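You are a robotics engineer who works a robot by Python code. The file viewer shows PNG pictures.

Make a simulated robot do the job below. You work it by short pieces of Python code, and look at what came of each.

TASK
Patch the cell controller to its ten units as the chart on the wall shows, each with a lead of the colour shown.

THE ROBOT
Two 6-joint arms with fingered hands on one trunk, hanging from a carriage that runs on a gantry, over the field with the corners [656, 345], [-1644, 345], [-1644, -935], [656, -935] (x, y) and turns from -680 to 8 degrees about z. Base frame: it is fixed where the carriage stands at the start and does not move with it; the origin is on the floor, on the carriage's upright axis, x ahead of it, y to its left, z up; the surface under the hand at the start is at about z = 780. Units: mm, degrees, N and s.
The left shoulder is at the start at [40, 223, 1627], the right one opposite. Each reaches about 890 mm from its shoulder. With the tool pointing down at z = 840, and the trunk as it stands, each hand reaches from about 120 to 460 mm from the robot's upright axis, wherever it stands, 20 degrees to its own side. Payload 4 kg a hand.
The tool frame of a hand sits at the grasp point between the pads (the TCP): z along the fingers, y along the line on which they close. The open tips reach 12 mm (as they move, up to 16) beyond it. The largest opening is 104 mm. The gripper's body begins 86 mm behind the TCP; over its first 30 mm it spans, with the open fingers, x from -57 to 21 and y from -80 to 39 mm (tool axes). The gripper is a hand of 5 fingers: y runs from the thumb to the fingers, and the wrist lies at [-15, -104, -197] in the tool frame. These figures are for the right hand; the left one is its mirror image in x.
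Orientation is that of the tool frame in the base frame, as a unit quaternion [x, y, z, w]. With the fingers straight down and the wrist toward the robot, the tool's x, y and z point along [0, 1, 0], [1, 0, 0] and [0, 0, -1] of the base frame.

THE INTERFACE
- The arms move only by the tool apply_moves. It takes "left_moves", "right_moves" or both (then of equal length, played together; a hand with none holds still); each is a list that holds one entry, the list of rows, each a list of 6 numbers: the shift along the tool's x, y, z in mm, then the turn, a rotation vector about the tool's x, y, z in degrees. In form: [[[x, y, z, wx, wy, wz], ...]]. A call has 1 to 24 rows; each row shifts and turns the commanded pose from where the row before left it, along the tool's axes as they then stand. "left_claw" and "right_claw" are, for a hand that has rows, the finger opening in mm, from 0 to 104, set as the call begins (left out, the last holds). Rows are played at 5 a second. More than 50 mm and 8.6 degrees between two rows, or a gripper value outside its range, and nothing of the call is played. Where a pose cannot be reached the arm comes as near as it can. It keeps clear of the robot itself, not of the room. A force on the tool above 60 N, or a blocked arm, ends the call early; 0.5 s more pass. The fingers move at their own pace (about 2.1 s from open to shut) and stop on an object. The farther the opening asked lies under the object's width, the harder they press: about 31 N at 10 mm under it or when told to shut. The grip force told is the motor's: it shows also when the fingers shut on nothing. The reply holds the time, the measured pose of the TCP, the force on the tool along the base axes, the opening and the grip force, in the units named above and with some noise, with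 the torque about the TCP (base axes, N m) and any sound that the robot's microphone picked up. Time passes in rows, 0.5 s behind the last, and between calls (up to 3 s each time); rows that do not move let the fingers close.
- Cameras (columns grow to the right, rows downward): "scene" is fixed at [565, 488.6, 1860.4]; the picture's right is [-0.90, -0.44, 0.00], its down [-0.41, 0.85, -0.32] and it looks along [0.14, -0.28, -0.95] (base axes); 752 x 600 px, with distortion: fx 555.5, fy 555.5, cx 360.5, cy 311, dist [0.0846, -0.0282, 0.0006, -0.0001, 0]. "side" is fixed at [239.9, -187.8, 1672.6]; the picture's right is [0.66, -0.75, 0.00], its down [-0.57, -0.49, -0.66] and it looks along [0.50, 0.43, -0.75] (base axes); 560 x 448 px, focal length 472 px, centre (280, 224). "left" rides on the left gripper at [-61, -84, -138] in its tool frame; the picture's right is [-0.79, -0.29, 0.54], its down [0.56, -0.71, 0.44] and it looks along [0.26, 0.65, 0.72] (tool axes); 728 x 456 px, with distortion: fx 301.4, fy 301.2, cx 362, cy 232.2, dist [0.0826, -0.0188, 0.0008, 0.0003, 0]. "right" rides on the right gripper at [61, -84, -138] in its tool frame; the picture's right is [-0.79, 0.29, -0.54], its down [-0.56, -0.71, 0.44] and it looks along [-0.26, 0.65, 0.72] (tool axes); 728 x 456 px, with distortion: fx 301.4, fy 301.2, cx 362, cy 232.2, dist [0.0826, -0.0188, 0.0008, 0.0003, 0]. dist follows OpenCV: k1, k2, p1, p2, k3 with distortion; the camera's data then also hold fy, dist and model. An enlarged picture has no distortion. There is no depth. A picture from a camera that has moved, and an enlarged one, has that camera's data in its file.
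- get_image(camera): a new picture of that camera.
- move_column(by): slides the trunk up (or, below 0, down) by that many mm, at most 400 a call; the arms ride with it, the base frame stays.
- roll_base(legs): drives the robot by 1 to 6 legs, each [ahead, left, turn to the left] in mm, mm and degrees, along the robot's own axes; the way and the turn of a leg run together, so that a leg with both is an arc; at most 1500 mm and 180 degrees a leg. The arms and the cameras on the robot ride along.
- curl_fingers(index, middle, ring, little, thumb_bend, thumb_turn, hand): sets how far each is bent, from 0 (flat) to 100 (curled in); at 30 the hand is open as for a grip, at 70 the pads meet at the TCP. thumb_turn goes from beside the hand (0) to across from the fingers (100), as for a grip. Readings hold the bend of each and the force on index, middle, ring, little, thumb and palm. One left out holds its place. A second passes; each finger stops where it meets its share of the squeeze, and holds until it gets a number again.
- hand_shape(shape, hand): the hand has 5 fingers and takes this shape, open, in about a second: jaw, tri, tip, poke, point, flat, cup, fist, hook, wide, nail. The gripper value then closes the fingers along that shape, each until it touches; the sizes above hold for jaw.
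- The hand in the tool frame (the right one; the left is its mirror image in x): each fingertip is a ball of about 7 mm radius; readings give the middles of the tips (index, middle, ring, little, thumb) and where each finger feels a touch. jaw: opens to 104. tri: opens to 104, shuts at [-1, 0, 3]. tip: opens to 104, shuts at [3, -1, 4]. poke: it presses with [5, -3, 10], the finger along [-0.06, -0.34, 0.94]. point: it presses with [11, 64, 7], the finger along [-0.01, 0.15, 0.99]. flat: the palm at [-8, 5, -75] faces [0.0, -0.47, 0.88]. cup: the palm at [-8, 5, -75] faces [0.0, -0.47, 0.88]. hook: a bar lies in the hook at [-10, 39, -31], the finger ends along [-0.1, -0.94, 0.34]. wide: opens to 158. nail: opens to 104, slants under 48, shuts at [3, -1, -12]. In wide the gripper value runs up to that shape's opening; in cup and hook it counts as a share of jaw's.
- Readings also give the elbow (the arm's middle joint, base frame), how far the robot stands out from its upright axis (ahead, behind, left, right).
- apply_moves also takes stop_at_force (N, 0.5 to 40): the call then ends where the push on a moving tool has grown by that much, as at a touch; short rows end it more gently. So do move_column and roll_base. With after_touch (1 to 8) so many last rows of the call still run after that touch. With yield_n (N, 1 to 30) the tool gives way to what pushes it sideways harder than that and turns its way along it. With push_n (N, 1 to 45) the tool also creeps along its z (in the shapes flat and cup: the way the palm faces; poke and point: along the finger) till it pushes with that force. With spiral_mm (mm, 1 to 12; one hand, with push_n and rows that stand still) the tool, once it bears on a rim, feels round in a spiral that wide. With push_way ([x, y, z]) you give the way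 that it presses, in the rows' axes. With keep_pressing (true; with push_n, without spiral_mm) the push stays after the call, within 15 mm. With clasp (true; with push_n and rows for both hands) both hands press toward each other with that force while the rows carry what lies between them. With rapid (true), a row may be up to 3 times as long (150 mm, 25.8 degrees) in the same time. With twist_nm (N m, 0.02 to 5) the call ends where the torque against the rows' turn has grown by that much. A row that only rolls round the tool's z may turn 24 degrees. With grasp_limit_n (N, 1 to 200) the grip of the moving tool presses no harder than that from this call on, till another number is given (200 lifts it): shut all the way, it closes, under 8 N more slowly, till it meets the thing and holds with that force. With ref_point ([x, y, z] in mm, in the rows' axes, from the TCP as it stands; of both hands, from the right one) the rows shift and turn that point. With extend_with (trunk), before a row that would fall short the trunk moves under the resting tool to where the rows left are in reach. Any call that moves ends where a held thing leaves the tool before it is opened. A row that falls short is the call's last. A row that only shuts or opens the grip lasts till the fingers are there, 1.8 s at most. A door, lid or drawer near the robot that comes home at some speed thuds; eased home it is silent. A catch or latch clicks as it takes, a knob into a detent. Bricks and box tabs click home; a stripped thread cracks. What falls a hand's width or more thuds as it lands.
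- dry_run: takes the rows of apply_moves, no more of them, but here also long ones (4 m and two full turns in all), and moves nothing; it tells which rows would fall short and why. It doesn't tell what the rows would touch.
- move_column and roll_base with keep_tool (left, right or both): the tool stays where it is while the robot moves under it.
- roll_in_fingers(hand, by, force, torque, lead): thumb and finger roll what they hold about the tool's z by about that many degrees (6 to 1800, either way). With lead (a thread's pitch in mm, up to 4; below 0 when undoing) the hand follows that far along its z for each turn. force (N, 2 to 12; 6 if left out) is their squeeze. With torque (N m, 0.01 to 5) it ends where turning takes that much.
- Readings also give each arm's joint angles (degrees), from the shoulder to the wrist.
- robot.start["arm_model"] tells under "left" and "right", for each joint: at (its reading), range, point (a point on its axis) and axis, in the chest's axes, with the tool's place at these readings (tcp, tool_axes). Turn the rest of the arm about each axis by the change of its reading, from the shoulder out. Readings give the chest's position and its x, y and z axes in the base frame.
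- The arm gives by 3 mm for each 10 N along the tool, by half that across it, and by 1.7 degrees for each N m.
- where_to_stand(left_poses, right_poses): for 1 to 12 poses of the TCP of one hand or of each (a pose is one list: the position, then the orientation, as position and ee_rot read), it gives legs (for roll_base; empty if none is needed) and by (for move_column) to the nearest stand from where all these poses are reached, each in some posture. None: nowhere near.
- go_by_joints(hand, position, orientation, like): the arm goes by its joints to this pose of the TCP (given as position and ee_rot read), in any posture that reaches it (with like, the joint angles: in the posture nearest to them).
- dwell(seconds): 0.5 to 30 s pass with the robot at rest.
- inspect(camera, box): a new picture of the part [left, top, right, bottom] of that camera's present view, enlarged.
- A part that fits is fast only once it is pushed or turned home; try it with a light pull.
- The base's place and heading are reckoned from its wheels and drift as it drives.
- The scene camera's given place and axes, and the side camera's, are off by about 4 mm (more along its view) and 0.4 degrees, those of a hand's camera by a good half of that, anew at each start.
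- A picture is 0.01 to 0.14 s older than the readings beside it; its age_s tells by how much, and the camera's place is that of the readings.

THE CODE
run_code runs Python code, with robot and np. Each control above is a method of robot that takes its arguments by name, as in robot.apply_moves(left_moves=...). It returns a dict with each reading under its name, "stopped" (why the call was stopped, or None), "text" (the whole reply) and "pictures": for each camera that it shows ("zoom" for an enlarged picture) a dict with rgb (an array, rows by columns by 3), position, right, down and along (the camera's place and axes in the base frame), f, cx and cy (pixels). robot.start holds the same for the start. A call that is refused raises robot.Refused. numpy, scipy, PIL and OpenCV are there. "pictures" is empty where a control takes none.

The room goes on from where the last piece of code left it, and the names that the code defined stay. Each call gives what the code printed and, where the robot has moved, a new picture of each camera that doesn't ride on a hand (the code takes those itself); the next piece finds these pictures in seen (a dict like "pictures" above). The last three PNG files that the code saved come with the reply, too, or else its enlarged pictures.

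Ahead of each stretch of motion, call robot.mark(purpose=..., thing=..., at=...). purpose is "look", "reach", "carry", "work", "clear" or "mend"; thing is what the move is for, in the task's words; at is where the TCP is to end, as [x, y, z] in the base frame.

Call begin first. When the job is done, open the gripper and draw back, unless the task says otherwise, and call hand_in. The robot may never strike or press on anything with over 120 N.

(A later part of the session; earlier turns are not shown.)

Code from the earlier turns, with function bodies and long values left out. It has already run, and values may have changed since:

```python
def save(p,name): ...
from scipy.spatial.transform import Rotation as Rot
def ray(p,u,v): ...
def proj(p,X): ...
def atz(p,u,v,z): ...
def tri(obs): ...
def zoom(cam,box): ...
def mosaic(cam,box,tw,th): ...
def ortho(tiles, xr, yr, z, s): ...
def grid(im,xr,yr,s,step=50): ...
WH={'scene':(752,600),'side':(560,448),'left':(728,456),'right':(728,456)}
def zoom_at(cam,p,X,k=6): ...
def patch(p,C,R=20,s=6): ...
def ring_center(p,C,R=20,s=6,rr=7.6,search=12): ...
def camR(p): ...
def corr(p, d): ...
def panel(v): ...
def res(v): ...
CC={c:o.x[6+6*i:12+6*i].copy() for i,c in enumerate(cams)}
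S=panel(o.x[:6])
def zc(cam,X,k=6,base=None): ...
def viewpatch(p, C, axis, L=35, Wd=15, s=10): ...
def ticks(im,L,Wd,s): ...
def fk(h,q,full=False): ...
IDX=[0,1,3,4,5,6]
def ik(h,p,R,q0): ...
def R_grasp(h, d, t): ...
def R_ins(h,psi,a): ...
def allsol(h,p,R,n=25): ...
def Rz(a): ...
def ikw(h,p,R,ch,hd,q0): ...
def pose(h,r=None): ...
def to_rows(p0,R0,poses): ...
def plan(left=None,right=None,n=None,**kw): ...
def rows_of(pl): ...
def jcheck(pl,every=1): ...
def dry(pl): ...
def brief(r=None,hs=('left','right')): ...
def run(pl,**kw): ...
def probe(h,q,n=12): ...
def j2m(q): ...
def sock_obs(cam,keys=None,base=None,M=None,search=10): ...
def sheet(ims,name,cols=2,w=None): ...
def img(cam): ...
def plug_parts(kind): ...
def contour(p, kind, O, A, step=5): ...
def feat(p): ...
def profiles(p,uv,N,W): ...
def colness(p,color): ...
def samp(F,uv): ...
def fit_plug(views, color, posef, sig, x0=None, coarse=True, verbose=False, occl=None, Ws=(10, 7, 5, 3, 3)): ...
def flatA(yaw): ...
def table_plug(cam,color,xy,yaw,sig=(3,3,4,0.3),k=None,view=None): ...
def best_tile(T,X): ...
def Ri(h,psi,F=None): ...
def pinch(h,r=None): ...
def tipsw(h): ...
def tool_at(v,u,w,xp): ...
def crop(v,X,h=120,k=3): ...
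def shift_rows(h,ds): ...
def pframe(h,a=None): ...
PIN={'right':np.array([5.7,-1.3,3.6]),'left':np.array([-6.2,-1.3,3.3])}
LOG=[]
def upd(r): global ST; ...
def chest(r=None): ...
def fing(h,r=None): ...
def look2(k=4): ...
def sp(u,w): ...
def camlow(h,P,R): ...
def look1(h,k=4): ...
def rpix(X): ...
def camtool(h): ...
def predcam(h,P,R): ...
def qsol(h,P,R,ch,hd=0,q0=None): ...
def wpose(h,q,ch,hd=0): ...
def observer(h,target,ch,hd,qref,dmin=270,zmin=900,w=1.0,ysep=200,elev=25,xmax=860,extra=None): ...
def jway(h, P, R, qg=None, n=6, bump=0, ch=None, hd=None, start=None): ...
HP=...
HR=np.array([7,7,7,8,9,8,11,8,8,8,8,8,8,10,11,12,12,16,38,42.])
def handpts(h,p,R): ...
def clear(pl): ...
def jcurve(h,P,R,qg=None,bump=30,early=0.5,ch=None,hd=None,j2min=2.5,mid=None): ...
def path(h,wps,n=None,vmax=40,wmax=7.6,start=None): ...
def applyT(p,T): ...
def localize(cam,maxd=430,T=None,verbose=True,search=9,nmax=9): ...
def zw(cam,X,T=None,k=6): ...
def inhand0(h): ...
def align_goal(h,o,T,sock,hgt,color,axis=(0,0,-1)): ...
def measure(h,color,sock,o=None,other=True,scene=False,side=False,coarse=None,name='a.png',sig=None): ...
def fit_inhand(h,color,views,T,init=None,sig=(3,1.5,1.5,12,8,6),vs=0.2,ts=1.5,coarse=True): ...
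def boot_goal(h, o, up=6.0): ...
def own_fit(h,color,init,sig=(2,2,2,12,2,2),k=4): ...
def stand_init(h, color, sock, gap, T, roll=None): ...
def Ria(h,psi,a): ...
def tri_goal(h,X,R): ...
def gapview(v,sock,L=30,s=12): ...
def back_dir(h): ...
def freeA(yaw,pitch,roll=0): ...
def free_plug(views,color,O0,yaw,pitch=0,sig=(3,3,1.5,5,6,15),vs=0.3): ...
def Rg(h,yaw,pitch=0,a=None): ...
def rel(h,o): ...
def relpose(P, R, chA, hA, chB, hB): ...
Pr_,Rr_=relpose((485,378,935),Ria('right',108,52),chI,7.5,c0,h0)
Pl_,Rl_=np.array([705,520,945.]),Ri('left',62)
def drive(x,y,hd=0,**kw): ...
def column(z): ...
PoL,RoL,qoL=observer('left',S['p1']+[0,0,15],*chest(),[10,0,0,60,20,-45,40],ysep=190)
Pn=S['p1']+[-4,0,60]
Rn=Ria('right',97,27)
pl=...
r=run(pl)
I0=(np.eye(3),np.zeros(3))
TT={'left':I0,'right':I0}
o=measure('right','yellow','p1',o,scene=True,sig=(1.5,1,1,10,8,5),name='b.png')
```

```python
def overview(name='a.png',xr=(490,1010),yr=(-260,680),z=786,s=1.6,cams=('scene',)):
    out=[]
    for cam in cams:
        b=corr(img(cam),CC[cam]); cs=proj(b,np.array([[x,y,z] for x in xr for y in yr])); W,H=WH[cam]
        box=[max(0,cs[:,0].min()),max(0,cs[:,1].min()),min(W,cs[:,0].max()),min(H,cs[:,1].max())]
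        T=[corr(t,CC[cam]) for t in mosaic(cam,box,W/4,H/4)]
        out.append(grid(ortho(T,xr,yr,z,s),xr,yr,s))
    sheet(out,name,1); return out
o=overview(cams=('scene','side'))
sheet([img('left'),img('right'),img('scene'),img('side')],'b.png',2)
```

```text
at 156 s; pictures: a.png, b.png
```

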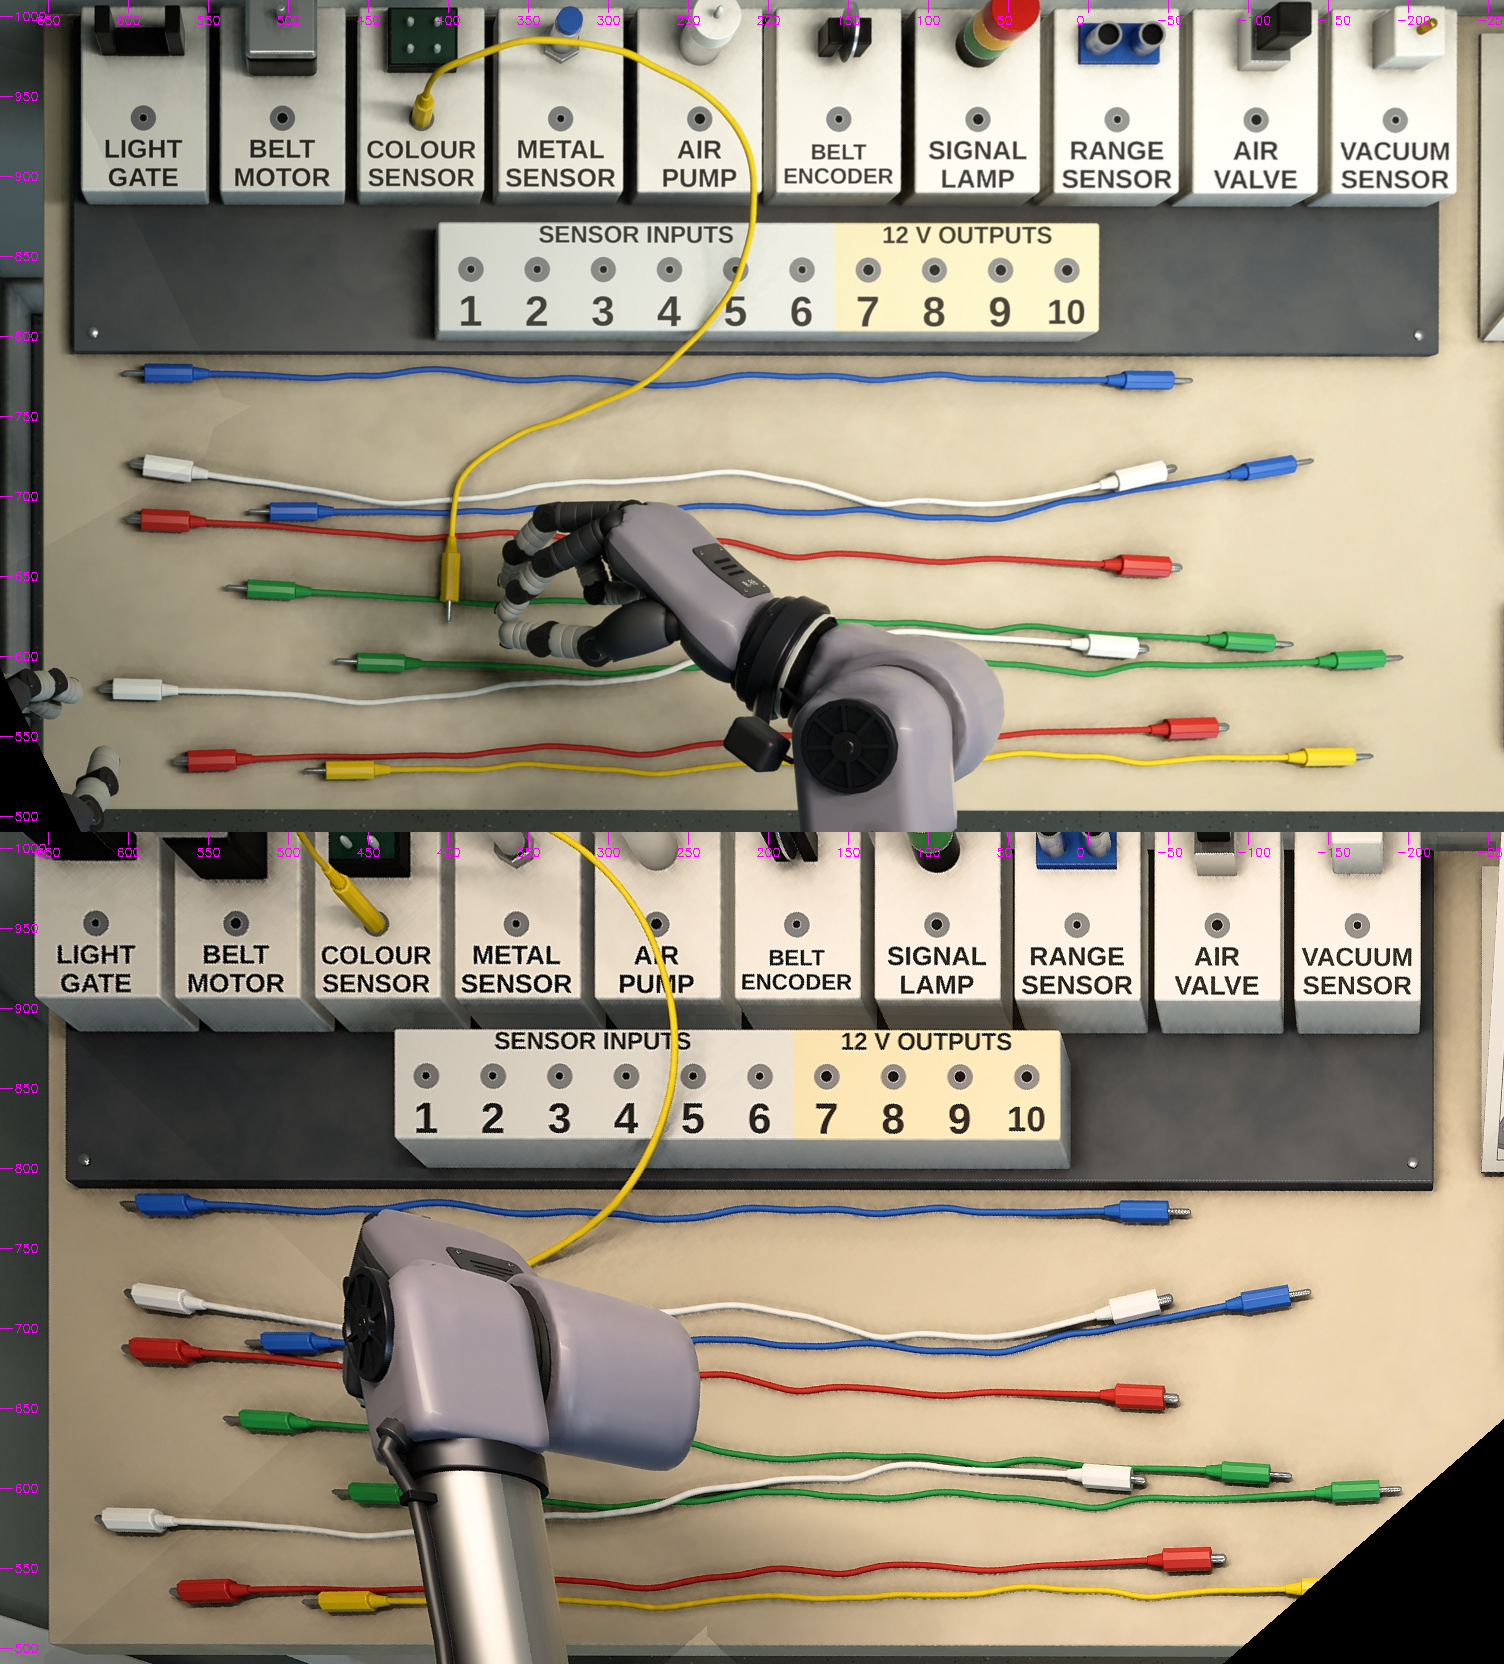

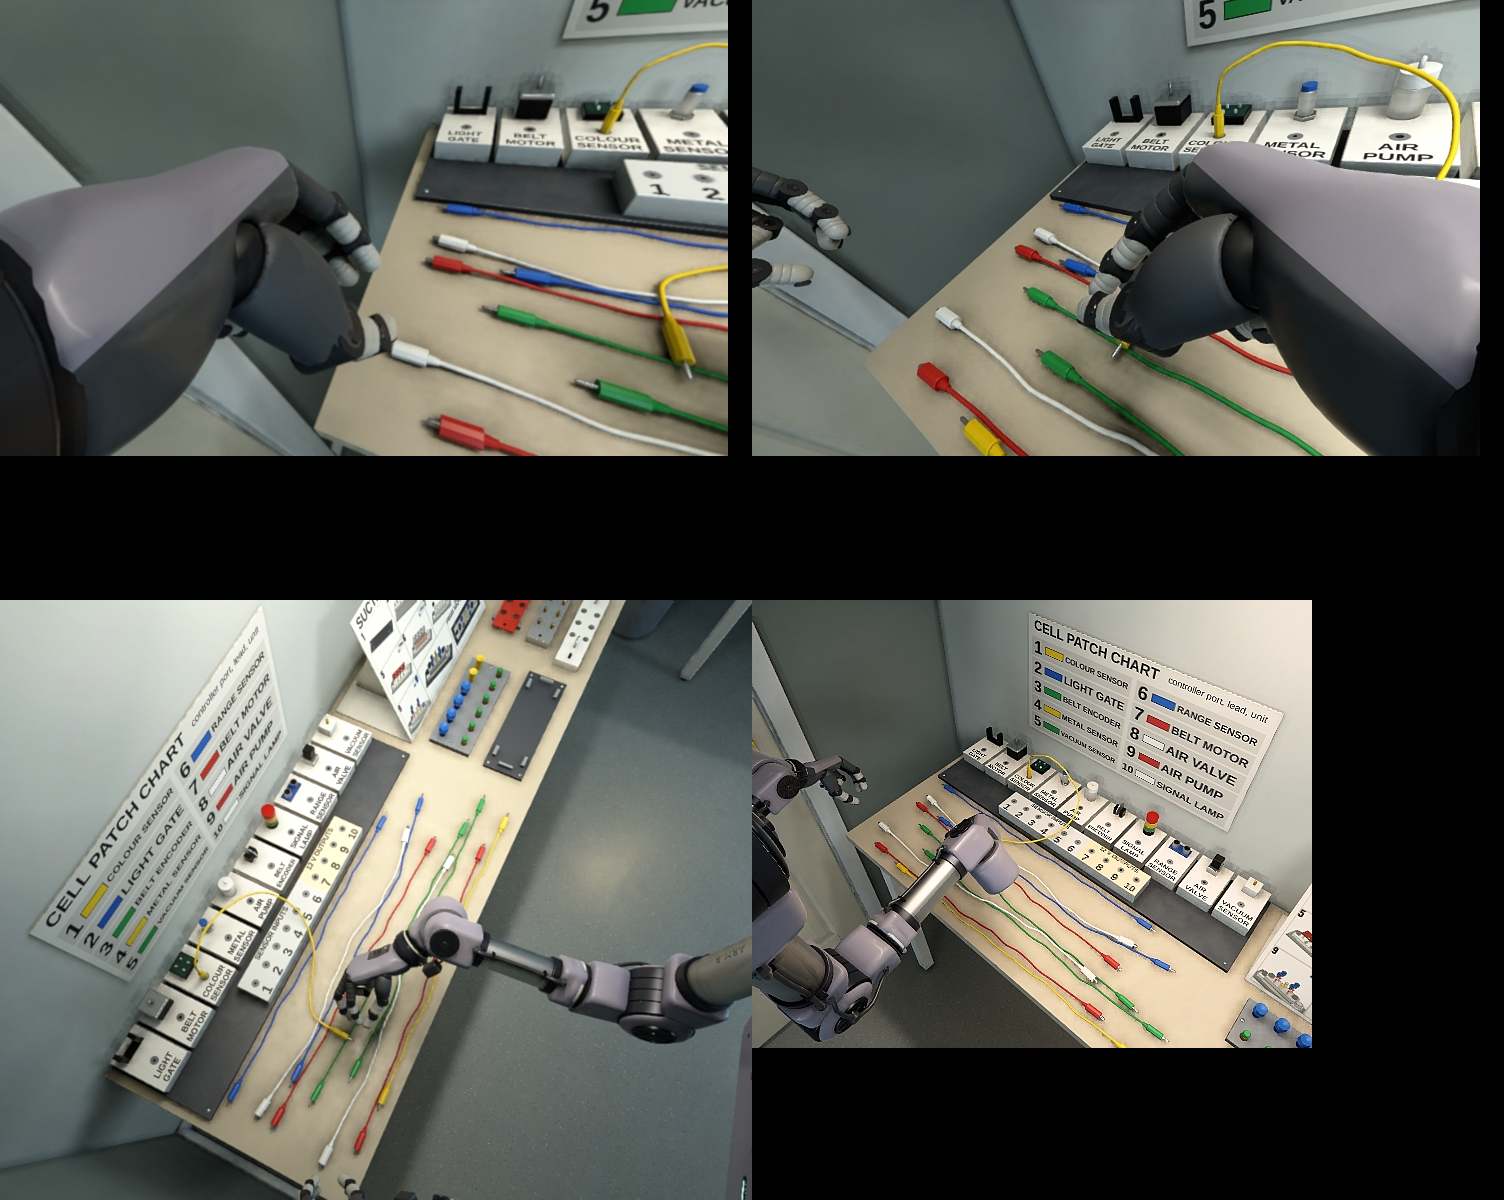

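```python
for i,r in enumerate(LOG):
    for h in ('left','right'):
        t=r.get(h+'_touch')
        if t and any(t):
            p,R=pose(h,r); tp=np.array(r[h+'_fingertips']); w=tp[[0,4]]@R.T+p
            print(i,'%.0f'%r['time_s'],h[0],'w',r[h+'_gripper_width'],'d %.1f'%np.linalg.norm(tp[0]-tp[4]),'z',w[:,2].round(1),'ff',r[h+'_finger forces'][0],r[h+'_finger forces'][1],r[h+'_finger forces'][4],'Fz',r[h+'_force'][2],'tips',tp[0].tolist(),tp[4].tolist(),'T',str([x for x in t if x])[:150].replace(' ',''))
```

```text
1 43 l w 24.3 d 39.2 z [786.2 787.3] ff 0.4 0.0 5.2 Fz 4.9 tips [-7.6, 18.0, 4.1] [-5.6, -21.1, 3.9] T [[-11.9,19.6,12.2],[-10.0,-24.6,12.8]]
1 43 r w 23.3 d 39.7 z [787.2 788.1] ff 5.8 0.0 0.0 Fz 5.6 tips [6.9, 18.2, 3.3] [5.2, -21.5, 3.2] T [[10.9,18.1,11.1]]
2 44 l w 19.0 d 33.9 z [787.9 789.3] ff 2.7 0.1 0.0 Fz 2.5 tips [-6.5, 15.7, 4.1] [-3.9, -18.1, 4.0] T [[-10.5,15.9,12.0]]
2 44 r w 23.3 d 39.7 z [787.2 788.1] ff 5.3 0.0 0.0 Fz 5.0 tips [6.9, 18.2, 3.3] [5.2, -21.5, 3.2] T [[11.1,17.7,12.7]]
3 45 l w 18.6 d 33.9 z [787.9 788.6] ff 2.7 0.0 0.0 Fz 2.4 tips [-6.5, 15.7, 4.1] [-4.8, -18.2, 3.9] T [[-11.0,15.0,12.4]]
3 45 r w 10.5 d 25.8 z [788.9 790.3] ff 4.3 0.0 0.3 Fz 4.8 tips [6.8, 17.5, 3.2] [4.7, -8.2, 3.3] T [[10.4,17.2,11.0]]
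4 47 l w 18.6 d 33.9 z [787.9 788.6] ff 2.7 0.0 0.1 Fz 2.6 tips [-6.5, 15.7, 4.1] [-4.8, -18.2, 3.9] T [[-10.3,16.3,12.2]]
4 47 r w 10.6 d 25.8 z [788.8 790.2] ff 3.8 0.1 0.2 Fz 4.3 tips [6.8, 17.5, 3.2] [4.7, -8.2, 3.3] T [[10.7,17.3,11.0]]
5 48 l w 19.0 d 33.9 z [787.9 788.6] ff 3.0 0.0 0.0 Fz 3.1 tips [-6.5, 15.7, 4.1] [-4.8, -18.2, 3.9] T [[-11.3,16.1,11.7]]
5 48 r w 6.4 d 20.8 z [787.3 790.2] ff 13.4 0.0 6.1 Fz 7.4 tips [7.9, 22.1, 3.7] [6.3, 1.7, 0.1] T [[10.0,20.0,8.6],[5.8,5.8,2.4]]
6 49 l w 6.8 d 23.3 z [788.  789.6] ff 7.2 0.0 5.5 Fz 5.8 tips [-6.4, 19.7, 5.5] [-7.3, -2.9, -0.2] T [[-9.9,17.2,8.3],[-9.6,2.2,3.1]]
6 49 r w 7.3 d 21.7 z [787.2 789.8] ff 11.3 0.0 4.5 Fz 7.1 tips [7.9, 22.1, 3.7] [6.8, 0.8, -0.3] T [[9.0,20.9,9.1],[6.9,6.2,1.9]]
13 61 l w 21.7 d 36.8 z [788.6 787.8] ff 0.0 0.0 3.3 Fz 4.1 tips [-6.6, 15.9, 3.6] [-7.2, -20.9, 3.2] T [[-10.8,-23.9,12.0]]
14 62 l w 21.1 d 36.5 z [787.8 787.6] ff 0.2 0.1 4.7 Fz 5.0 tips [-6.6, 15.9, 3.6] [-5.9, -20.6, 4.4] T [[-10.3,-23.7,13.6]]
15 63 l w 7.6 d 22.3 z [788.1 789. ] ff 2.3 0.0 6.3 Fz 4.2 tips [-6.0, 10.3, 5.2] [-5.5, -11.9, 3.7] T [[-5.8,5.0,5.1],[-7.9,-11.5,10.2]]
16 64 l w 7.6 d 22.7 z [804.8 805.8] ff 2.4 0.0 2.4 Fz -0.3 tips [-5.8, 10.8, 5.4] [-5.0, -11.8, 4.1] T [[-6.5,4.3,5.3],[-5.2,-6.2,5.2]]
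17 65 l w 7.6 d 22.7 z [805. 806.] ff 2.4 0.0 2.4 Fz 0.7 tips [-5.8, 10.8, 5.4] [-5.0, -11.8, 4.1] T [[-6.5,4.8,5.1],[-5.2,-6.0,5.3]]
18 66 l w 6.1 d 19.9 z [804.4 804.9] ff 8.8 0.1 8.9 Fz 0.3 tips [-6.6, 12.5, 5.0] [-7.4, -7.1, 1.7] T [[-6.6,9.3,4.7],[-7.6,-2.2,3.0]]
19 67 l w 6.1 d 21.5 z [803.9 804.9] ff 9.0 0.0 8.9 Fz -0.1 tips [-7.3, 14.2, 4.9] [-7.4, -7.1, 1.7] T [[-6.6,8.7,3.9],[-7.0,-2.3,3.5]]
20 68 l w 6.1 d 21.5 z [803.9 804.9] ff 8.9 0.0 8.9 Fz -0.2 tips [-7.3, 14.2, 4.9] [-7.4, -7.1, 1.7] T [[-7.1,9.3,3.0],[-7.9,-2.5,2.4]]
21 70 l w 6.1 d 21.5 z [803.9 804.9] ff 8.8 0.0 9.0 Fz -0.6 tips [-7.3, 14.2, 4.9] [-7.4, -7.1, 1.7] T [[-6.8,8.8,4.0],[-7.0,-2.1,3.0]]
22 72 l w 6.1 d 21.5 z [803. 804.] ff 8.9 0.0 8.8 Fz -0.1 tips [-7.3, 14.2, 4.9] [-7.4, -7.1, 1.7] T [[-7.8,9.0,3.9],[-6.6,-2.3,3.3]]
22 72 r w 33.5 d 50.6 z [786.9 790.5] ff 1.4 0.0 0.0 Fz 0.6 tips [7.2, 28.7, 8.3] [5.4, -21.5, 2.0] T [[11.3,31.1,14.9]]
23 73 l w 6.1 d 21.5 z [803. 804.] ff 8.9 0.1 8.9 Fz 0.1 tips [-7.3, 14.2, 4.9] [-7.4, -7.1, 1.7] T [[-7.1,9.5,4.4],[-6.7,-2.0,3.3]]
23 73 r w 33.6 d 50.6 z [786.9 790.5] ff 1.7 0.0 0.1 Fz 2.0 tips [7.2, 28.7, 8.3] [5.4, -21.5, 2.0] T [[12.0,31.5,15.0]]
24 74 l w 6.1 d 21.5 z [803. 804.] ff 9.0 0.1 8.8 Fz 0.2 tips [-7.3, 14.2, 4.9] [-7.4, -7.1, 1.7] T [[-7.6,8.7,4.7],[-7.2,-1.2,3.6]]
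24 74 r w 34.1 d 50.6 z [787.3 790.9] ff 2.9 0.0 0.1 Fz 2.7 tips [7.2, 28.7, 8.3] [5.4, -21.5, 2.0] T [[11.9,32.9,15.2]]
25 74 l w 6.1 d 21.5 z [803. 804.] ff 8.9 0.1 8.8 Fz 0.2 tips [-7.3, 14.2, 4.9] [-7.4, -7.1, 1.7] T [[-7.0,8.8,4.7],[-6.4,-1.6,3.4]]
26 75 l w 6.1 d 21.5 z [802.9 803.9] ff 8.9 0.0 8.9 Fz 0.1 tips [-7.3, 14.2, 4.9] [-7.4, -7.1, 1.7] T [[-6.8,8.5,3.9],[-7.0,-1.6,2.4]]
27 76 l w 6.1 d 21.5 z [802.9 803.9] ff 8.8 0.0 8.9 Fz 0.1 tips [-7.3, 14.2, 4.9] [-7.4, -7.1, 1.7] T [[-7.0,8.7,3.9],[-6.6,-2.1,2.2]]
28 77 l w 6.1 d 21.5 z [803. 804.] ff 8.9 0.0 8.8 Fz 0.6 tips [-7.3, 14.2, 4.9] [-7.4, -7.1, 1.7] T [[-7.4,9.6,4.6],[-7.1,-2.0,2.3]]
28 77 r w 17.5 d 32.0 z [786.6 787.7] ff 1.4 0.0 1.7 Fz 3.0 tips [7.0, 14.3, 4.1] [6.0, -17.6, 2.5] T [[11.0,15.2,11.6],[9.4,-21.5,11.3]]
29 78 l w 6.1 d 21.5 z [803. 804.] ff 8.8 0.1 8.8 Fz 0.3 tips [-7.3, 14.2, 4.9] [-7.4, -7.1, 1.7] T [[-7.0,9.5,3.8],[-7.2,-1.8,3.3]]
29 78 r w 7.0 d 21.7 z [788.5 786.4] ff 3.6 0.0 7.5 Fz 3.8 tips [6.0, 9.0, 3.8] [7.1, -12.6, 5.5] T [[5.8,3.9,3.6],[8.9,-12.9,8.6]]
30 79 l w 6.1 d 21.5 z [802.9 803.9] ff 8.9 0.0 8.9 Fz -0.5 tips [-7.3, 14.2, 4.9] [-7.4, -7.1, 1.7] T [[-7.6,8.9,4.0],[-7.0,-2.3,3.5]]
30 79 r w 7.2 d 21.7 z [789.6 787.5] ff 3.9 0.0 5.2 Fz 2.1 tips [6.0, 9.0, 3.8] [7.1, -12.6, 5.5] T [[7.4,4.3,4.8],[8.4,-10.1,7.2]]
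31 80 l w 6.1 d 21.5 z [803. 804.] ff 8.8 0.1 8.8 Fz 0.4 tips [-7.3, 14.2, 4.9] [-7.4, -7.1, 1.7] T [[-7.7,9.1,4.0],[-6.9,-2.5,2.5]]
31 80 r w 7.2 d 21.9 z [810.6 808.4] ff 3.6 0.1 3.5 Fz -0.6 tips [6.0, 9.0, 3.8] [7.8, -12.8, 4.2] T [[6.4,3.7,5.1],[7.5,-7.3,5.9]]
32 82 l w 6.1 d 21.5 z [802.9 803.9] ff 9.0 0.1 8.9 Fz -0.1 tips [-7.3, 14.2, 4.9] [-7.4, -7.1, 1.7] T [[-7.7,9.1,3.9],[-7.5,-2.3,2.8]]
33 87 l w 5.8 d 21.5 z [889.9 892.1] ff 8.9 0.0 8.9 Fz -0.1 tips [-7.3, 14.2, 4.9] [-7.4, -7.1, 1.7] T [[-7.0,10.4,4.3],[-6.9,-1.3,2.9]]
34 88 l w 5.8 d 21.5 z [891.5 893.7] ff 9.0 0.1 9.0 Fz 0.0 tips [-7.3, 14.2, 4.9] [-7.4, -7.1, 1.7] T [[-7.8,10.1,3.6],[-6.3,-1.4,3.2]]
35 90 l w 5.8 d 20.3 z [857.3 857.9] ff 8.9 0.0 9.0 Fz -0.7 tips [-7.3, 14.2, 4.9] [-7.4, -5.8, 1.5] T [[-7.2,9.9,3.7],[-7.0,-0.3,2.5]]
36 92 l w 5.7 d 20.1 z [845.5 845.7] ff 9.4 0.0 9.7 Fz 2.0 tips [-7.1, 15.0, 5.5] [-6.9, -4.8, 2.3] T [[-6.8,10.5,3.5],[-7.3,0.4,2.4]]
37 95 l w 5.8 d 20.1 z [839.4 841. ] ff 9.7 0.0 9.3 Fz 2.0 tips [-7.1, 15.0, 5.5] [-8.6, -4.7, 1.8] T [[-7.1,11.3,5.8],[-7.1,-1.3,2.1]]
38 97 l w 7.6 d 22.7 z [833.3 830.4] ff 4.9 0.0 0.1 Fz -0.1 tips [-6.2, 9.9, 4.1] [-3.9, -12.7, 2.9] T [[-6.2,5.4,4.0]]
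41 102 l w 3.1 d 16.4 z [861.3 860.2] ff 2.4 0.0 3.8 Fz 0.8 tips [-6.2, 5.6, 3.0] [-5.4, -10.7, 1.5] T [[-4.9,2.2,2.3],[-4.4,-5.3,3.1]]
42 104 l w 4.6 d 20.5 z [847.6 849. ] ff 4.2 0.1 7.7 Fz 1.9 tips [-5.6, 10.0, 4.3] [-9.1, -10.1, 2.5] T [[-5.5,5.4,3.0],[-6.9,-4.9,2.2]]
51 120 l w 0.7 d 18.1 z [843.9 844.2] ff 10.1 10.7 17.0 Fz 0.0 tips [-4.9, 6.6, 5.2] [0.7, -10.5, 3.2] T [[-2.7,5.0,4.3],[5.7,5.8,7.6],[1.7,-4.9,3.1]]
52 122 l w 0.1 d 13.0 z [845.3 843.8] ff 13.4 19.3 23.0 Fz 3.6 tips [-5.7, 2.6, 2.7] [-0.9, -9.5, 2.8] T [[-3.0,1.9,0.8],[5.2,4.1,6.2],[1.7,-6.5,3.6]]
53 124 l w 0.1 d 6.1 z [832.1 829.9] ff 0.1 20.3 0.1 Fz 17.6 tips [-5.2, -2.8, 1.2] [-0.9, -6.9, 2.4] T [[9.6,1.2,1.7]]
55 128 l w 1.7 d 16.7 z [839.6 838.7] ff 5.3 5.8 7.9 Fz 0.1 tips [-6.1, 3.7, 3.6] [-0.2, -11.9, 2.9] T [[-1.9,3.5,3.1],[6.0,4.4,4.1],[2.4,-5.7,3.1]]
56 130 l w 1.7 d 16.7 z [839.6 838.7] ff 6.8 8.2 10.5 Fz 0.3 tips [-6.1, 3.7, 3.6] [-0.2, -11.9, 2.9] T [[-2.3,1.8,2.2],[6.7,3.5,2.8],[2.1,-5.7,2.1]]
65 145 r w 6.3 d 21.8 z [793.5 794.2] ff 8.4 0.0 8.5 Fz 0.5 tips [5.4, 9.6, 4.7] [5.7, -12.1, 2.7] T [[6.9,4.1,4.6],[6.0,-6.7,3.3]]
66 150 r w 5.6 d 21.4 z [932.3 932.9] ff 8.9 0.0 8.3 Fz -0.1 tips [5.3, 10.1, 4.5] [5.6, -11.3, 3.2] T [[7.2,6.0,4.5],[7.8,-5.5,3.8]]
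67 152 r w 5.6 d 21.4 z [932.7 933.2] ff 8.8 0.0 8.3 Fz -0.2 tips [5.3, 10.1, 4.5] [5.6, -11.3, 3.2] T [[7.2,5.8,5.4],[6.7,-5.3,3.6]]
68 154 r w 5.5 d 21.4 z [931.7 932.3] ff 8.7 0.0 8.0 Fz -0.6 tips [5.3, 10.1, 4.5] [5.6, -11.3, 3.2] T [[6.6,5.7,4.4],[6.8,-5.9,5.4]]
69 155 r w 5.4 d 21.4 z [890.6 891.1] ff 8.6 0.0 8.0 Fz -1.4 tips [5.3, 10.1, 4.5] [5.6, -11.3, 3.2] T [[7.3,4.3,5.9],[7.2,-5.6,5.5]]
at 156 s; pictures: none, as the robot has not moved
```

```python
for i in range(56,len(LOG)):
    r=LOG[i]; h='right'; p,R=pose(h,r); tp=np.array(r[h+'_fingertips']); w=tp[[0,4]]@R.T+p
    print(i,'%.1f'%r['time_s'],r[h+'_shape'],'w',r[h+'_gripper_width'],'bend',r[h+'_bend'],'W',w.round(1).tolist(),'ff',r[h+'_finger forces'][0],r[h+'_finger forces'][4],'F',r[h+'_force'],'tips',tp[0].tolist(),tp[4].tolist(),r.get(h+'_touch'),r['stopped'])
for i in (12,13,14,15,16,17,18,19):
    r=LOG[i]; h='left'; p,R=pose(h,r); tp=np.array(r[h+'_fingertips']); w=tp[[0,4]]@R.T+p
    print(i,'%.1f'%r['time_s'],r[h+'_shape'],'w',r[h+'_gripper_width'],'bend',r[h+'_bend'],'W',w.round(1).tolist(),'ff',r[h+'_finger forces'][0],r[h+'_finger forces'][4],'F',r[h+'_force'],'tips',tp[0].tolist(),tp[4].tolist(),r.get(h+'_touch'),r['stopped'])
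AM=robot.start['arm_model']; print(AM['left']['range'], AM['left'].keys()); print(robot.start.keys())
z=zc('left',np.array([655,397,787.]),5); z2=zc('scene',np.array([655,397,787.]),6); z3=zc('right',pinch('right'),4); z4=zc('left',pinch('left'),3)
sheet([z,z2,z3,z4],'a.png',2)
```

```text
56 129.6 fingers w 0.0 bend [72.0, 93.0, 95.0, 96.0, 69.0, 99.0] W [[866.7, 178.6, 898.6], [854.6, 179.2, 904.4]] ff 0.0 0.0 F [-0.2, -0.1, -0.1] tips [6.0, 1.8, 0.9] [3.9, -11.1, 3.9] None stopped in row 4 (left hand): the force on the tool changed by as much as was asked; the commanded pose now lies on the row's line, as far along as the tool got
57 131.8 fingers w 0.0 bend [72.0, 93.0, 95.0, 96.0, 69.0, 99.0] W [[866.6, 178.6, 898.6], [854.5, 179.2, 904.4]] ff 0.1 0.0 F [0.8, 0.1, -0.2] tips [6.0, 1.8, 0.9] [3.9, -11.1, 3.9] None None
58 133.5 fingers w 0.0 bend [72.0, 93.0, 95.0, 96.0, 69.0, 99.0] W [[866.7, 178.6, 898.6], [854.6, 179.2, 904.4]] ff 0.1 0.0 F [-0.7, -0.6, 0.2] tips [6.0, 1.8, 0.9] [3.9, -11.1, 3.9] None None
59 135.3 fingers w 0.0 bend [72.0, 93.0, 95.0, 96.0, 69.0, 99.0] W [[739.9, 312.2, 898.7], [727.8, 312.8, 904.5]] ff 0.2 0.0 F [-0.5, 0.5, 0.6] tips [6.0, 1.8, 0.9] [3.9, -11.1, 3.9] None None
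60 136.2 tri w 95.1 bend [32.0, 35.0, 95.0, 96.0, 33.0, 98.0] W [[784.3, 323.7, 869.3], [690.5, 304.5, 930.1]] ff 0.1 0.0 F [-0.2, -0.4, 0.9] tips [11.2, 56.2, 3.7] [0.8, -56.8, 2.0] None None
61 140.7 tri w 21.9 bend [62.0, 62.0, 95.0, 96.0, 62.0, 100.0] W [[723.4, -68.4, 835.2], [691.0, -52.1, 840.3]] ff 0.0 0.0 F [1.0, 0.2, -0.4] tips [6.8, 17.9, 3.9] [-0.1, -18.1, 2.8] None None
62 141.6 fingers w 22.2 bend [62.0, 62.0, 95.0, 96.0, 63.0, 97.0] W [[723.5, -68.2, 835.2], [692.4, -48.5, 835.7]] ff 0.0 0.1 F [0.2, -0.5, 0.4] tips [6.8, 17.9, 3.9] [5.8, -18.9, 3.0] None None
63 143.3 fingers w 22.2 bend [62.0, 62.0, 95.0, 96.0, 63.0, 97.0] W [[722.6, -67.5, 794.0], [691.7, -47.5, 794.7]] ff 0.0 0.1 F [0.2, -0.2, 0.4] tips [6.8, 17.9, 3.9] [5.8, -18.9, 3.0] None None
64 143.7 fingers w 22.2 bend [62.0, 62.0, 95.0, 96.0, 63.0, 97.0] W [[723.7, -67.3, 792.9], [692.8, -47.3, 793.6]] ff 0.0 0.0 F [-0.3, 0.2, 0.7] tips [6.8, 17.9, 3.9] [5.8, -18.9, 3.0] None None
65 144.9 fingers w 6.3 bend [67.0, 62.0, 95.0, 96.0, 67.0, 99.0] W [[716.0, -64.3, 793.5], [698.7, -51.1, 794.2]] ff 8.4 8.5 F [-1.3, 0.3, 0.5] tips [5.4, 9.6, 4.7] [5.7, -12.1, 2.7] [[6.9, 4.1, 4.6], None, None, None, [6.0, -6.7, 3.3]] None
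66 149.8 fingers w 5.6 bend [66.0, 62.0, 95.0, 96.0, 67.0, 99.0] W [[746.1, 285.5, 932.3], [725.0, 281.3, 932.9]] ff 8.9 8.3 F [0.5, 0.3, -0.1] tips [5.3, 10.1, 4.5] [5.6, -11.3, 3.2] [[7.2, 6.0, 4.5], None, None, None, [7.8, -5.5, 3.8]] None
67 151.9 fingers w 5.6 bend [66.0, 62.0, 95.0, 96.0, 68.0, 99.0] W [[493.5, 366.6, 932.7], [473.2, 359.7, 933.2]] ff 8.8 8.3 F [-0.3, 0.0, -0.2] tips [5.3, 10.1, 4.5] [5.6, -11.3, 3.2] [[7.2, 5.8, 5.4], None, None, None, [6.7, -5.3, 3.6]] None
68 153.7 fingers w 5.5 bend [66.0, 62.0, 95.0, 96.0, 68.0, 99.0] W [[612.8, 382.5, 931.7], [592.5, 375.6, 932.3]] ff 8.7 8.0 F [-0.1, -0.5, -0.6] tips [5.3, 10.1, 4.5] [5.6, -11.3, 3.2] [[6.6, 5.7, 4.4], None, None, None, [6.8, -5.9, 5.4]] None
69 154.9 fingers w 5.4 bend [66.0, 62.0, 95.0, 96.0, 68.0, 99.0] W [[613.1, 383.6, 890.6], [592.8, 376.7, 891.1]] ff 8.6 8.0 F [0.4, 0.6, -1.4] tips [5.3, 10.1, 4.5] [5.6, -11.3, 3.2] [[7.3, 4.3, 5.9], None, None, None, [7.2, -5.6, 5.5]] None
70 155.9 fingers w 0.1 bend [72.0, 62.0, 95.0, 96.0, 69.0, 98.0] W [[622.0, 373.8, 893.2], [609.1, 371.2, 890.2]] ff 0.0 0.1 F [0.7, 0.1, -0.3] tips [6.1, 1.2, 1.7] [4.6, -12.0, 4.2] None stopped in row 3 (right hand): the held thing left the tool; the commanded pose is now the measured one
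12 59.4 fingers w 21.7 bend [63.0, 93.0, 95.0, 96.0, 62.0, 97.0] W [[761.9, 468.4, 790.1], [725.5, 469.6, 789.7]] ff 0.0 0.1 F [-0.4, 0.4, -0.2] tips [-6.6, 15.9, 3.6] [-6.2, -20.6, 3.6] None None
13 61.1 fingers w 21.7 bend [62.0, 93.0, 95.0, 96.0, 60.0, 96.0] W [[763.7, 470.3, 788.6], [726.9, 470.7, 787.8]] ff 0.0 3.3 F [-1.0, 1.3, 4.1] tips [-6.6, 15.9, 3.6] [-7.2, -20.9, 3.2] [None, None, None, None, [-10.8, -23.9, 12.0]] stopped in row 6 (left hand): the force on the tool changed by as much as was asked; the commanded pose now lies on the row's line, as far along as the tool got
14 61.8 fingers w 21.1 bend [62.0, 93.0, 95.0, 96.0, 63.0, 97.0] W [[763.8, 469.5, 787.8], [727.3, 471.5, 787.6]] ff 0.2 4.7 F [-1.3, -0.9, 5.0] tips [-6.6, 15.9, 3.6] [-5.9, -20.6, 4.4] [None, None, None, None, [-10.3, -23.7, 13.6]] None
15 63.1 fingers w 7.6 bend [66.0, 93.0, 95.0, 96.0, 70.0, 98.0] W [[758.0, 470.9, 788.1], [735.7, 470.5, 789.0]] ff 2.3 6.3 F [-0.5, -0.2, 4.2] tips [-6.0, 10.3, 5.2] [-5.5, -11.9, 3.7] [[-5.8, 5.0, 5.1], None, None, None, [-7.9, -11.5, 10.2]] None
16 64.3 fingers w 7.6 bend [66.0, 93.0, 95.0, 96.0, 70.0, 98.0] W [[756.9, 471.6, 804.8], [734.2, 471.4, 805.8]] ff 2.4 2.4 F [-0.4, 0.3, -0.3] tips [-5.8, 10.8, 5.4] [-5.0, -11.8, 4.1] [[-6.5, 4.3, 5.3], None, None, None, [-5.2, -6.2, 5.2]] None
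17 65.3 fingers w 7.6 bend [66.0, 93.0, 95.0, 96.0, 70.0, 98.0] W [[757.4, 471.9, 805.0], [734.7, 471.7, 806.0]] ff 2.4 2.4 F [0.5, 0.7, 0.7] tips [-5.8, 10.8, 5.4] [-5.0, -11.8, 4.1] [[-6.5, 4.8, 5.1], None, None, None, [-5.2, -6.0, 5.3]] None
18 66.2 fingers w 6.1 bend [64.0, 93.0, 95.0, 96.0, 68.0, 97.0] W [[759.0, 471.1, 804.4], [739.4, 468.4, 804.9]] ff 8.8 8.9 F [0.3, -0.8, 0.3] tips [-6.6, 12.5, 5.0] [-7.4, -7.1, 1.7] [[-6.6, 9.3, 4.7], None, None, None, [-7.6, -2.2, 3.0]] None
19 67.2 fingers w 6.1 bend [64.0, 93.0, 95.0, 96.0, 68.0, 97.0] W [[760.6, 470.5, 803.9], [739.3, 468.3, 804.9]] ff 9.0 8.9 F [-0.7, -0.8, -0.1] tips [-7.3, 14.2, 4.9] [-7.4, -7.1, 1.7] [[-6.6, 8.7, 3.9], None, None, None, [-7.0, -2.3, 3.5]] None
[[-66.0, 170.0], [-23.0, 147.0], [0.0, 0.0], [2.0, 144.0], [-164.0, 164.0], [-115.0, 115.0], [-172.0, 172.0]] dict_keys(['at', 'range', 'point', 'axis', 'slides', 'tcp', 'tool_axes'])
dict_keys(['stopped', 'text', 'time_s', 'left_position', 'left_ee_rot', 'left_force', 'left_ft_torque', 'left_gripper_width', 'left_grip_force', 'left_shape', 'left_bend', 'left_finger forces', 'left_fingertips', 'left_joint angles', 'left_elbow', 'right_position', 'right_ee_rot', 'right_force', 'right_ft_torque', 'right_gripper_width', 'right_grip_force', 'right_shape', 'right_bend', 'right_finger forces', 'right_fingertips', 'right_joint angles', 'right_elbow', 'trunk travel left (down, up)', 'robot x, y, heading', 'stands out', 'chest position', 'chest axes', 'pictures', 'arm_model'])
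at 156 s; pictures: a.png
```

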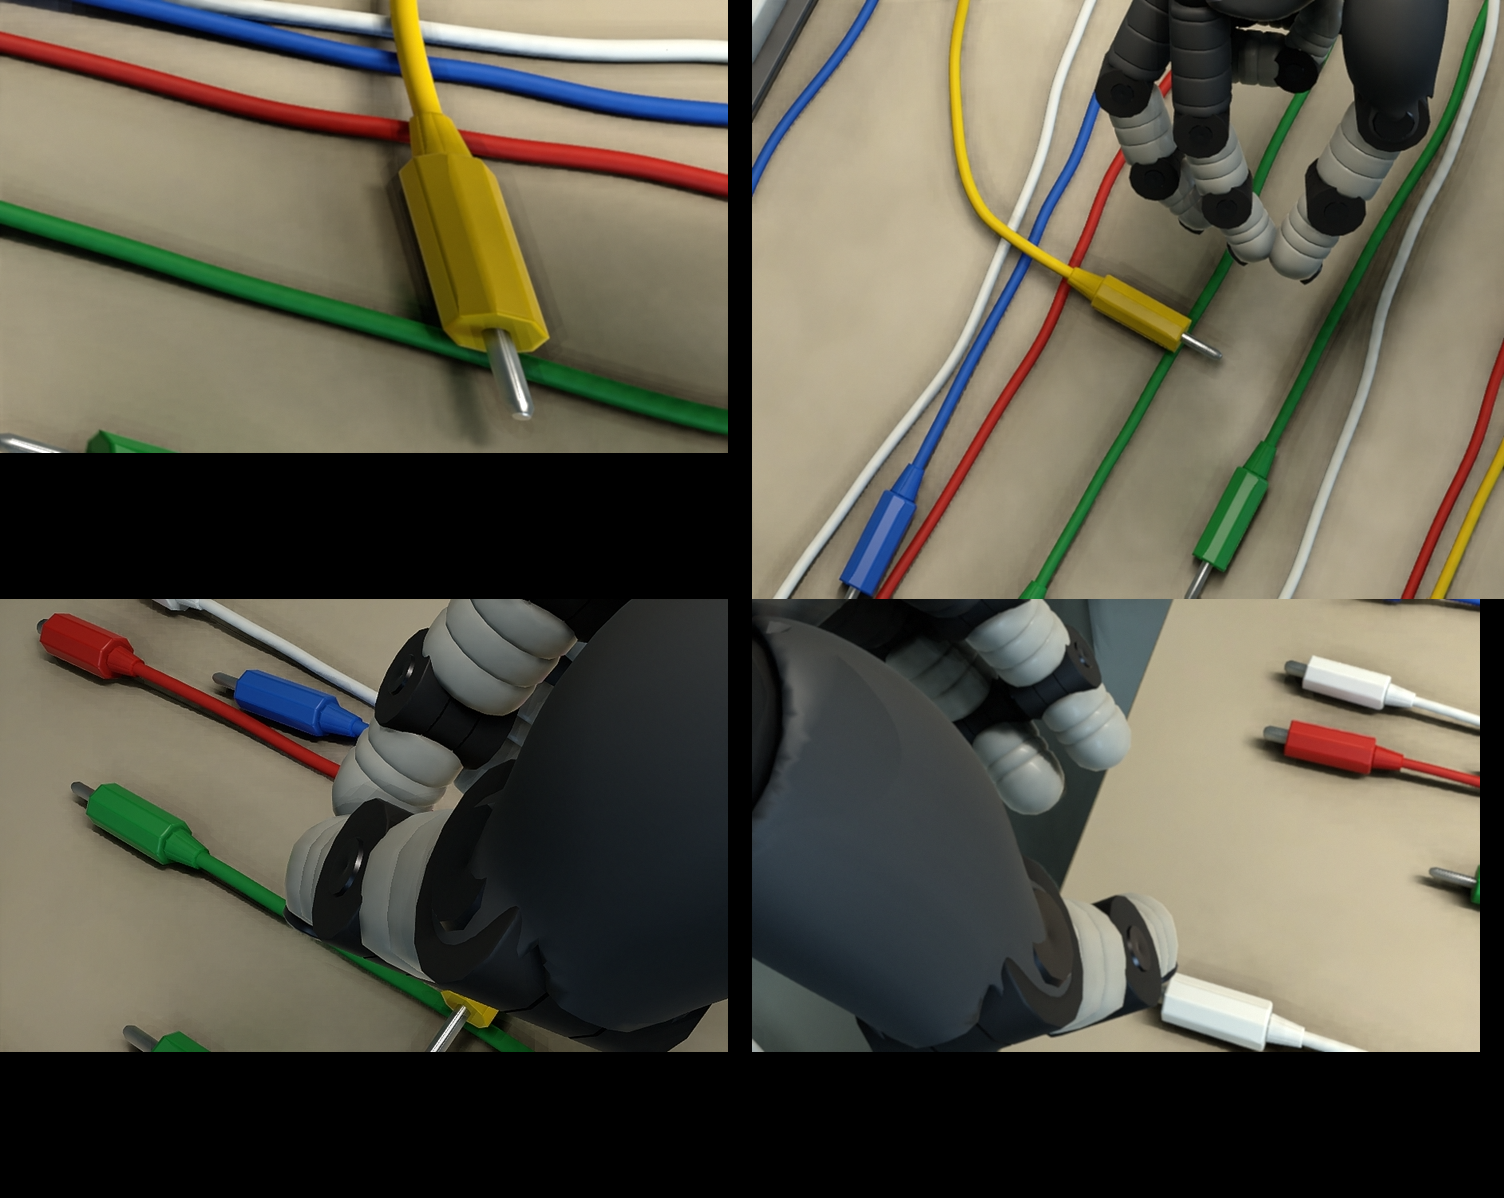

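```python
I0=(np.eye(3),np.zeros(3))
TT['left']=localize('left',T=I0) or I0; TT['right']=localize('right',T=I0) or I0
X=np.array([652,398,788.])
vs=[zw('scene',X),zw('left',X,TT['left'],5)]
o=free_plug(vs,'yellow',[634,399,789],180,-5,sig=(4,4,2,6,5,15),vs=0.6); sheet(o['ov'],'a.png',2); oY=o
Pp=o['O']-o['A'][:,0]*17; print(Pp)
for yaw in (180,165,150,135,120):
  R=Rg('left',yaw,0)
  for ch,hd in (((158,340,1392),7.7),((250,200,1430),7.7),((300,100,1500),7.7),((350,50,1550),7.7),((300,0,1450),7.7)):
    best=None
    for q0 in ([5,0,0,60,-40,-35,80],[20,10,0,50,60,-90,0],[20,10,0,50,-60,90,0],[20,10,0,50,0,-100,120],[20,10,0,50,0,100,-60]):
        q,e,m=ikw('left',Pp-R@PIN['left'],R,np.array(ch,float),hd,q0)
        if best is None or (e-0.01*min(j2m(q),5))<best[0]: best=(e-0.01*min(j2m(q),5),q,e,m)
    print(yaw,ch,best[1][IDX].round(0),'err %.1f j2m %.0f m %.0f'%(best[2],j2m(best[1]),best[3]))
```

```text
left only 0 marks
right 8 marks, residual med 0.02 max 0.04 panel-odom at pinch [-1.03  2.65 -0.17] rot [ 0.15  0.14 -0.08]
yellow front [632.97 400.1  790.44] yaw 178.0 pitch -2.6 roll 5.5 sd [0.53 0.22 0.83 0.38 0.62 2.38] [(29, 94), (106, 176)]
[649.94 399.51 789.67]
180 (158, 340, 1392) [ 46. -22.  19. 137. 103. -98.] err 133.8 j2m -2 m 1
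180 (250, 200, 1430) [  40.  -13.   19.  134.  103. -104.] err 78.7 j2m 7 m 10
180 (300, 100, 1500) [  34.   -4.   19.  135.   92. -106.] err 81.9 j2m 13 m 17
180 (350, 50, 1550) [  29.    1.   18.  136.   84. -105.] err 88.1 j2m 16 m 16
180 (300, 0, 1450) [  38.    3.   19.  134.   94. -114.] err 57.9 j2m 22 m 17
165 (158, 340, 1392) [  46.  -23.   18.  130.   97. -109.] err 126.7 j2m -2 m 0
165 (250, 200, 1430) [  38.  -16.   21.  121.   99. -112.] err 66.7 j2m 2 m 7
165 (300, 100, 1500) [  32.   -7.   20.  123.   87. -112.] err 68.6 j2m 9 m 16
165 (350, 50, 1550) [  27.   -3.   20.  124.   80. -110.] err 74.9 j2m 12 m 18
165 (300, 0, 1450) [  35.   -0.   20.  123.   89. -119.] err 40.4 j2m 17 m 18
150 (158, 340, 1392) [  46.  -23.   16.  125.   90. -118.] err 122.4 j2m -2 m 0
150 (250, 200, 1430) [  35.  -20.   21.  109.   93. -119.] err 51.6 j2m -2 m 3
150 (300, 100, 1500) [  29.  -10.   21.  111.   82. -116.] err 53.2 j2m 5 m 13
150 (350, 50, 1550) [  24.   -5.   21.  112.   75. -113.] err 60.5 j2m 8 m 18
150 (300, 0, 1450) [  32.   -3.   21.  112.   84. -123.] err 21.4 j2m 13 m 19
135 (158, 340, 1392) [  45.  -23.   15.  120.   81. -127.] err 120.5 j2m -2 m 0
135 (250, 200, 1430) [  31.  -22.   22.   97.   87. -123.] err 34.1 j2m -6 m 1
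135 (300, 100, 1500) [  26.  -12.   22.   99.   77. -119.] err 36.6 j2m 1 m 11
135 (350, 50, 1550) [  21.   -7.   21.  100.   69. -115.] err 45.6 j2m 5 m 16
135 (300, 0, 1450) [  29.   -5.   22.  101.   78. -124.] err 1.8 j2m 10 m 18
120 (158, 340, 1392) [  44.  -23.   14.  114.   72. -136.] err 119.7 j2m -3 m 0
120 (250, 200, 1430) [  29.  -23.   18.   87.   80. -124.] err 16.6 j2m -8 m 0
120 (300, 100, 1500) [  22.  -14.   22.   87.   71. -120.] err 19.8 j2m -1 m 9
120 (350, 50, 1550) [  17.   -9.   22.   87.   63. -114.] err 31.3 j2m 3 m 14
120 (300, 0, 1450) [ 14.  -6.  22. -95. -67.  68.] err 0.0 j2m 5 m 17
at 156 s; pictures: a.png
```

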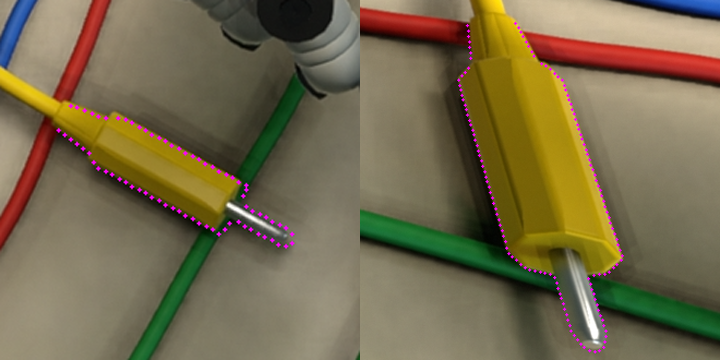

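```python
def bestq(h,P,R,ch,hd,q0s=None):
    best=None
    for q0 in q0s or ([5,0,0,60,-40,-35,80],[5,0,0,80,0,-50,30],[5,0,0,80,40,-50,0],[5,0,0,80,-60,-50,120]):
        q,e,m=ikw(h,np.array(P,float)-R@PIN[h],R,np.array(ch,float),hd,q0); c=e-0.001*min(j2m(q),5)+(0.1 if q[5]>0 else 0)
        if best is None or c<best[0]: best=(c,q,e,m)
    return best[1:]
def sq(h,P,R,ch,hd):
    q,e,m=bestq(h,P,R,ch,hd); return '%s e%.0f j%.0f'%(q[IDX].round(0).astype(int),e,j2m(q))
for ch in ((260,110,1400),(260,110,1450),(300,120,1430),(230,110,1400)):
    print(ch)
    for a in (55,62,70):
        print('  a',a,'pick',sq('left',Pp,Rg('left',178,-2.6,a),ch,0),' | ins',[ (ps,sq('left',S['p1']+[0,0,25],Ria('left',ps,a),ch,0)) for ps in (30,55)])
    print('  push',[ (ps,sq('left',S['p1']+[0,0,20],Ria('left',ps,10),ch,0)) for ps in (30,55)])
print(HP.round(0).tolist(),HR)
```

```text
(260, 110, 1400)
  a 55 pick [ 26  -9  34 -45 -99  90] e0 j5  | ins [(30, '[  2   6  60 -89 -10 167] e0 j17'), (55, '[  4  11  75  47 -20  26] e0 j22')]
  a 62 pick [ 19  -9  46 -46 -98  90] e0 j2  | ins [(30, '[  1  12  76 146  12 -59] e0 j24'), (55, '[  5  14  72  74 -18   7] e0 j25')]
  a 70 pick [ 13 -10  57 -48 -94  91] e0 j1  | ins [(30, '[  1   8  75 107   8 -19] e0 j20'), (55, '[  7  18  62 114 -22 -25] e0 j29')]
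  push [(30, '[ 16  -7  64 -43 -58  80] e0 j4'), (55, '[ 12  -3  72 -23 -49  48] e0 j9')]
(260, 110, 1450)
  a 55 pick [ 37  -8   3 -42 -83 103] e8 j10  | ins [(30, '[  5  10  66 142  12 -61] e0 j22'), (55, '[  9  12  61  73 -17  -1] e0 j23')]
  a 62 pick [ 27  -8  24 -44 -87 100] e0 j6  | ins [(30, '[  5   7  65 108   9 -25] e0 j19'), (55, '[ 12  16  51 111 -22 -32] e0 j27')]
  a 70 pick [ 18  -9  40 -47 -86 100] e0 j3  | ins [(30, '[10  0 47 31 20 51] e0 j12'), (55, '[ 25  17  18 141 -42 -62] e1 j31')]
  push [(30, '[ 18  -6  50 -48 -49  90] e0 j6'), (55, '[ 14  -2  59 -27 -38  54] e0 j9')]
(300, 120, 1430)
  a 55 pick [ 20 -10  37 -46 -97  92] e0 j2  | ins [(30, '[ -3   5  62 -94 -11 172] e8 j17'), (55, '[ -1  10  76  54 -17  18] e0 j22')]
  a 62 pick [ 13 -10  48 -48 -95  92] e0 j1  | ins [(30, '[ -4  10  78 128  11 -43] e0 j21'), (55, '[  0  14  72  88 -17  -7] e0 j26')]
  a 70 pick [  8 -11  58 -49 -91  94] e0 j0  | ins [(30, '[-3  2 71 62 11 20] e0 j14'), (55, '[  4  18  59 129 -25 -40] e0 j30')]
  push [(30, '[ 10  -8  66 -46 -55  84] e0 j3'), (55, '[  6  -4  74 -26 -45  50] e0 j8')]
(230, 110, 1400)
  a 55 pick [ 37  -8  13 -42 -93  96] e0 j10  | ins [(30, '[  7   6  54 -94 -10 172] e0 j17'), (55, '[ 10  10  68  50 -20  22] e0 j22')]
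  a 62 pick [ 26  -9  35 -45 -95  93] e0 j5  | ins [(30, '[  6  12  70 146  11 -60] e0 j23'), (55, '[ 11  14  65  77 -19   2] e0 j25')]
  a 70 pick [ 19  -9  48 -47 -93  93] e0 j2  | ins [(30, '[  6   7  68 101   8 -14] e0 j19'), (55, '[ 14  17  53 117 -25 -30] e0 j29')]
  push [(30, '[ 22  -6  55 -44 -56  83] e0 j6'), (55, '[ 18  -2  64 -23 -46  49] e0 j9')]
[[6.0, -1.0, 4.0], [6.0, 12.0, 4.0], [6.0, -14.0, 3.0], [8.0, 24.0, -12.0], [9.0, 34.0, -35.0], [3.0, -25.0, -16.0], [2.0, -37.0, -47.0], [-48.0, 20.0, -38.0], [-45.0, -5.0, -42.0], [-28.0, 24.0, -28.0], [-27.0, -3.0, -32.0], [-10.0, 27.0, -24.0], [-10.0, 0.0, -26.0], [-50.0, 22.0, -75.0], [12.0, 25.0, -70.0], [-50.0, -35.0, -115.0], [12.0, -40.0, -115.0], [64.0, -91.0, -146.0], [-15.0, -90.0, -170.0], [-15.0, -104.0, -197.0]] [ 7.  7.  7.  8.  9.  8. 11.  8.  8.  8.  8.  8.  8. 10. 11. 12. 12. 16. 38. 42.]
at 156 s; pictures: none, as the robot has not moved
```

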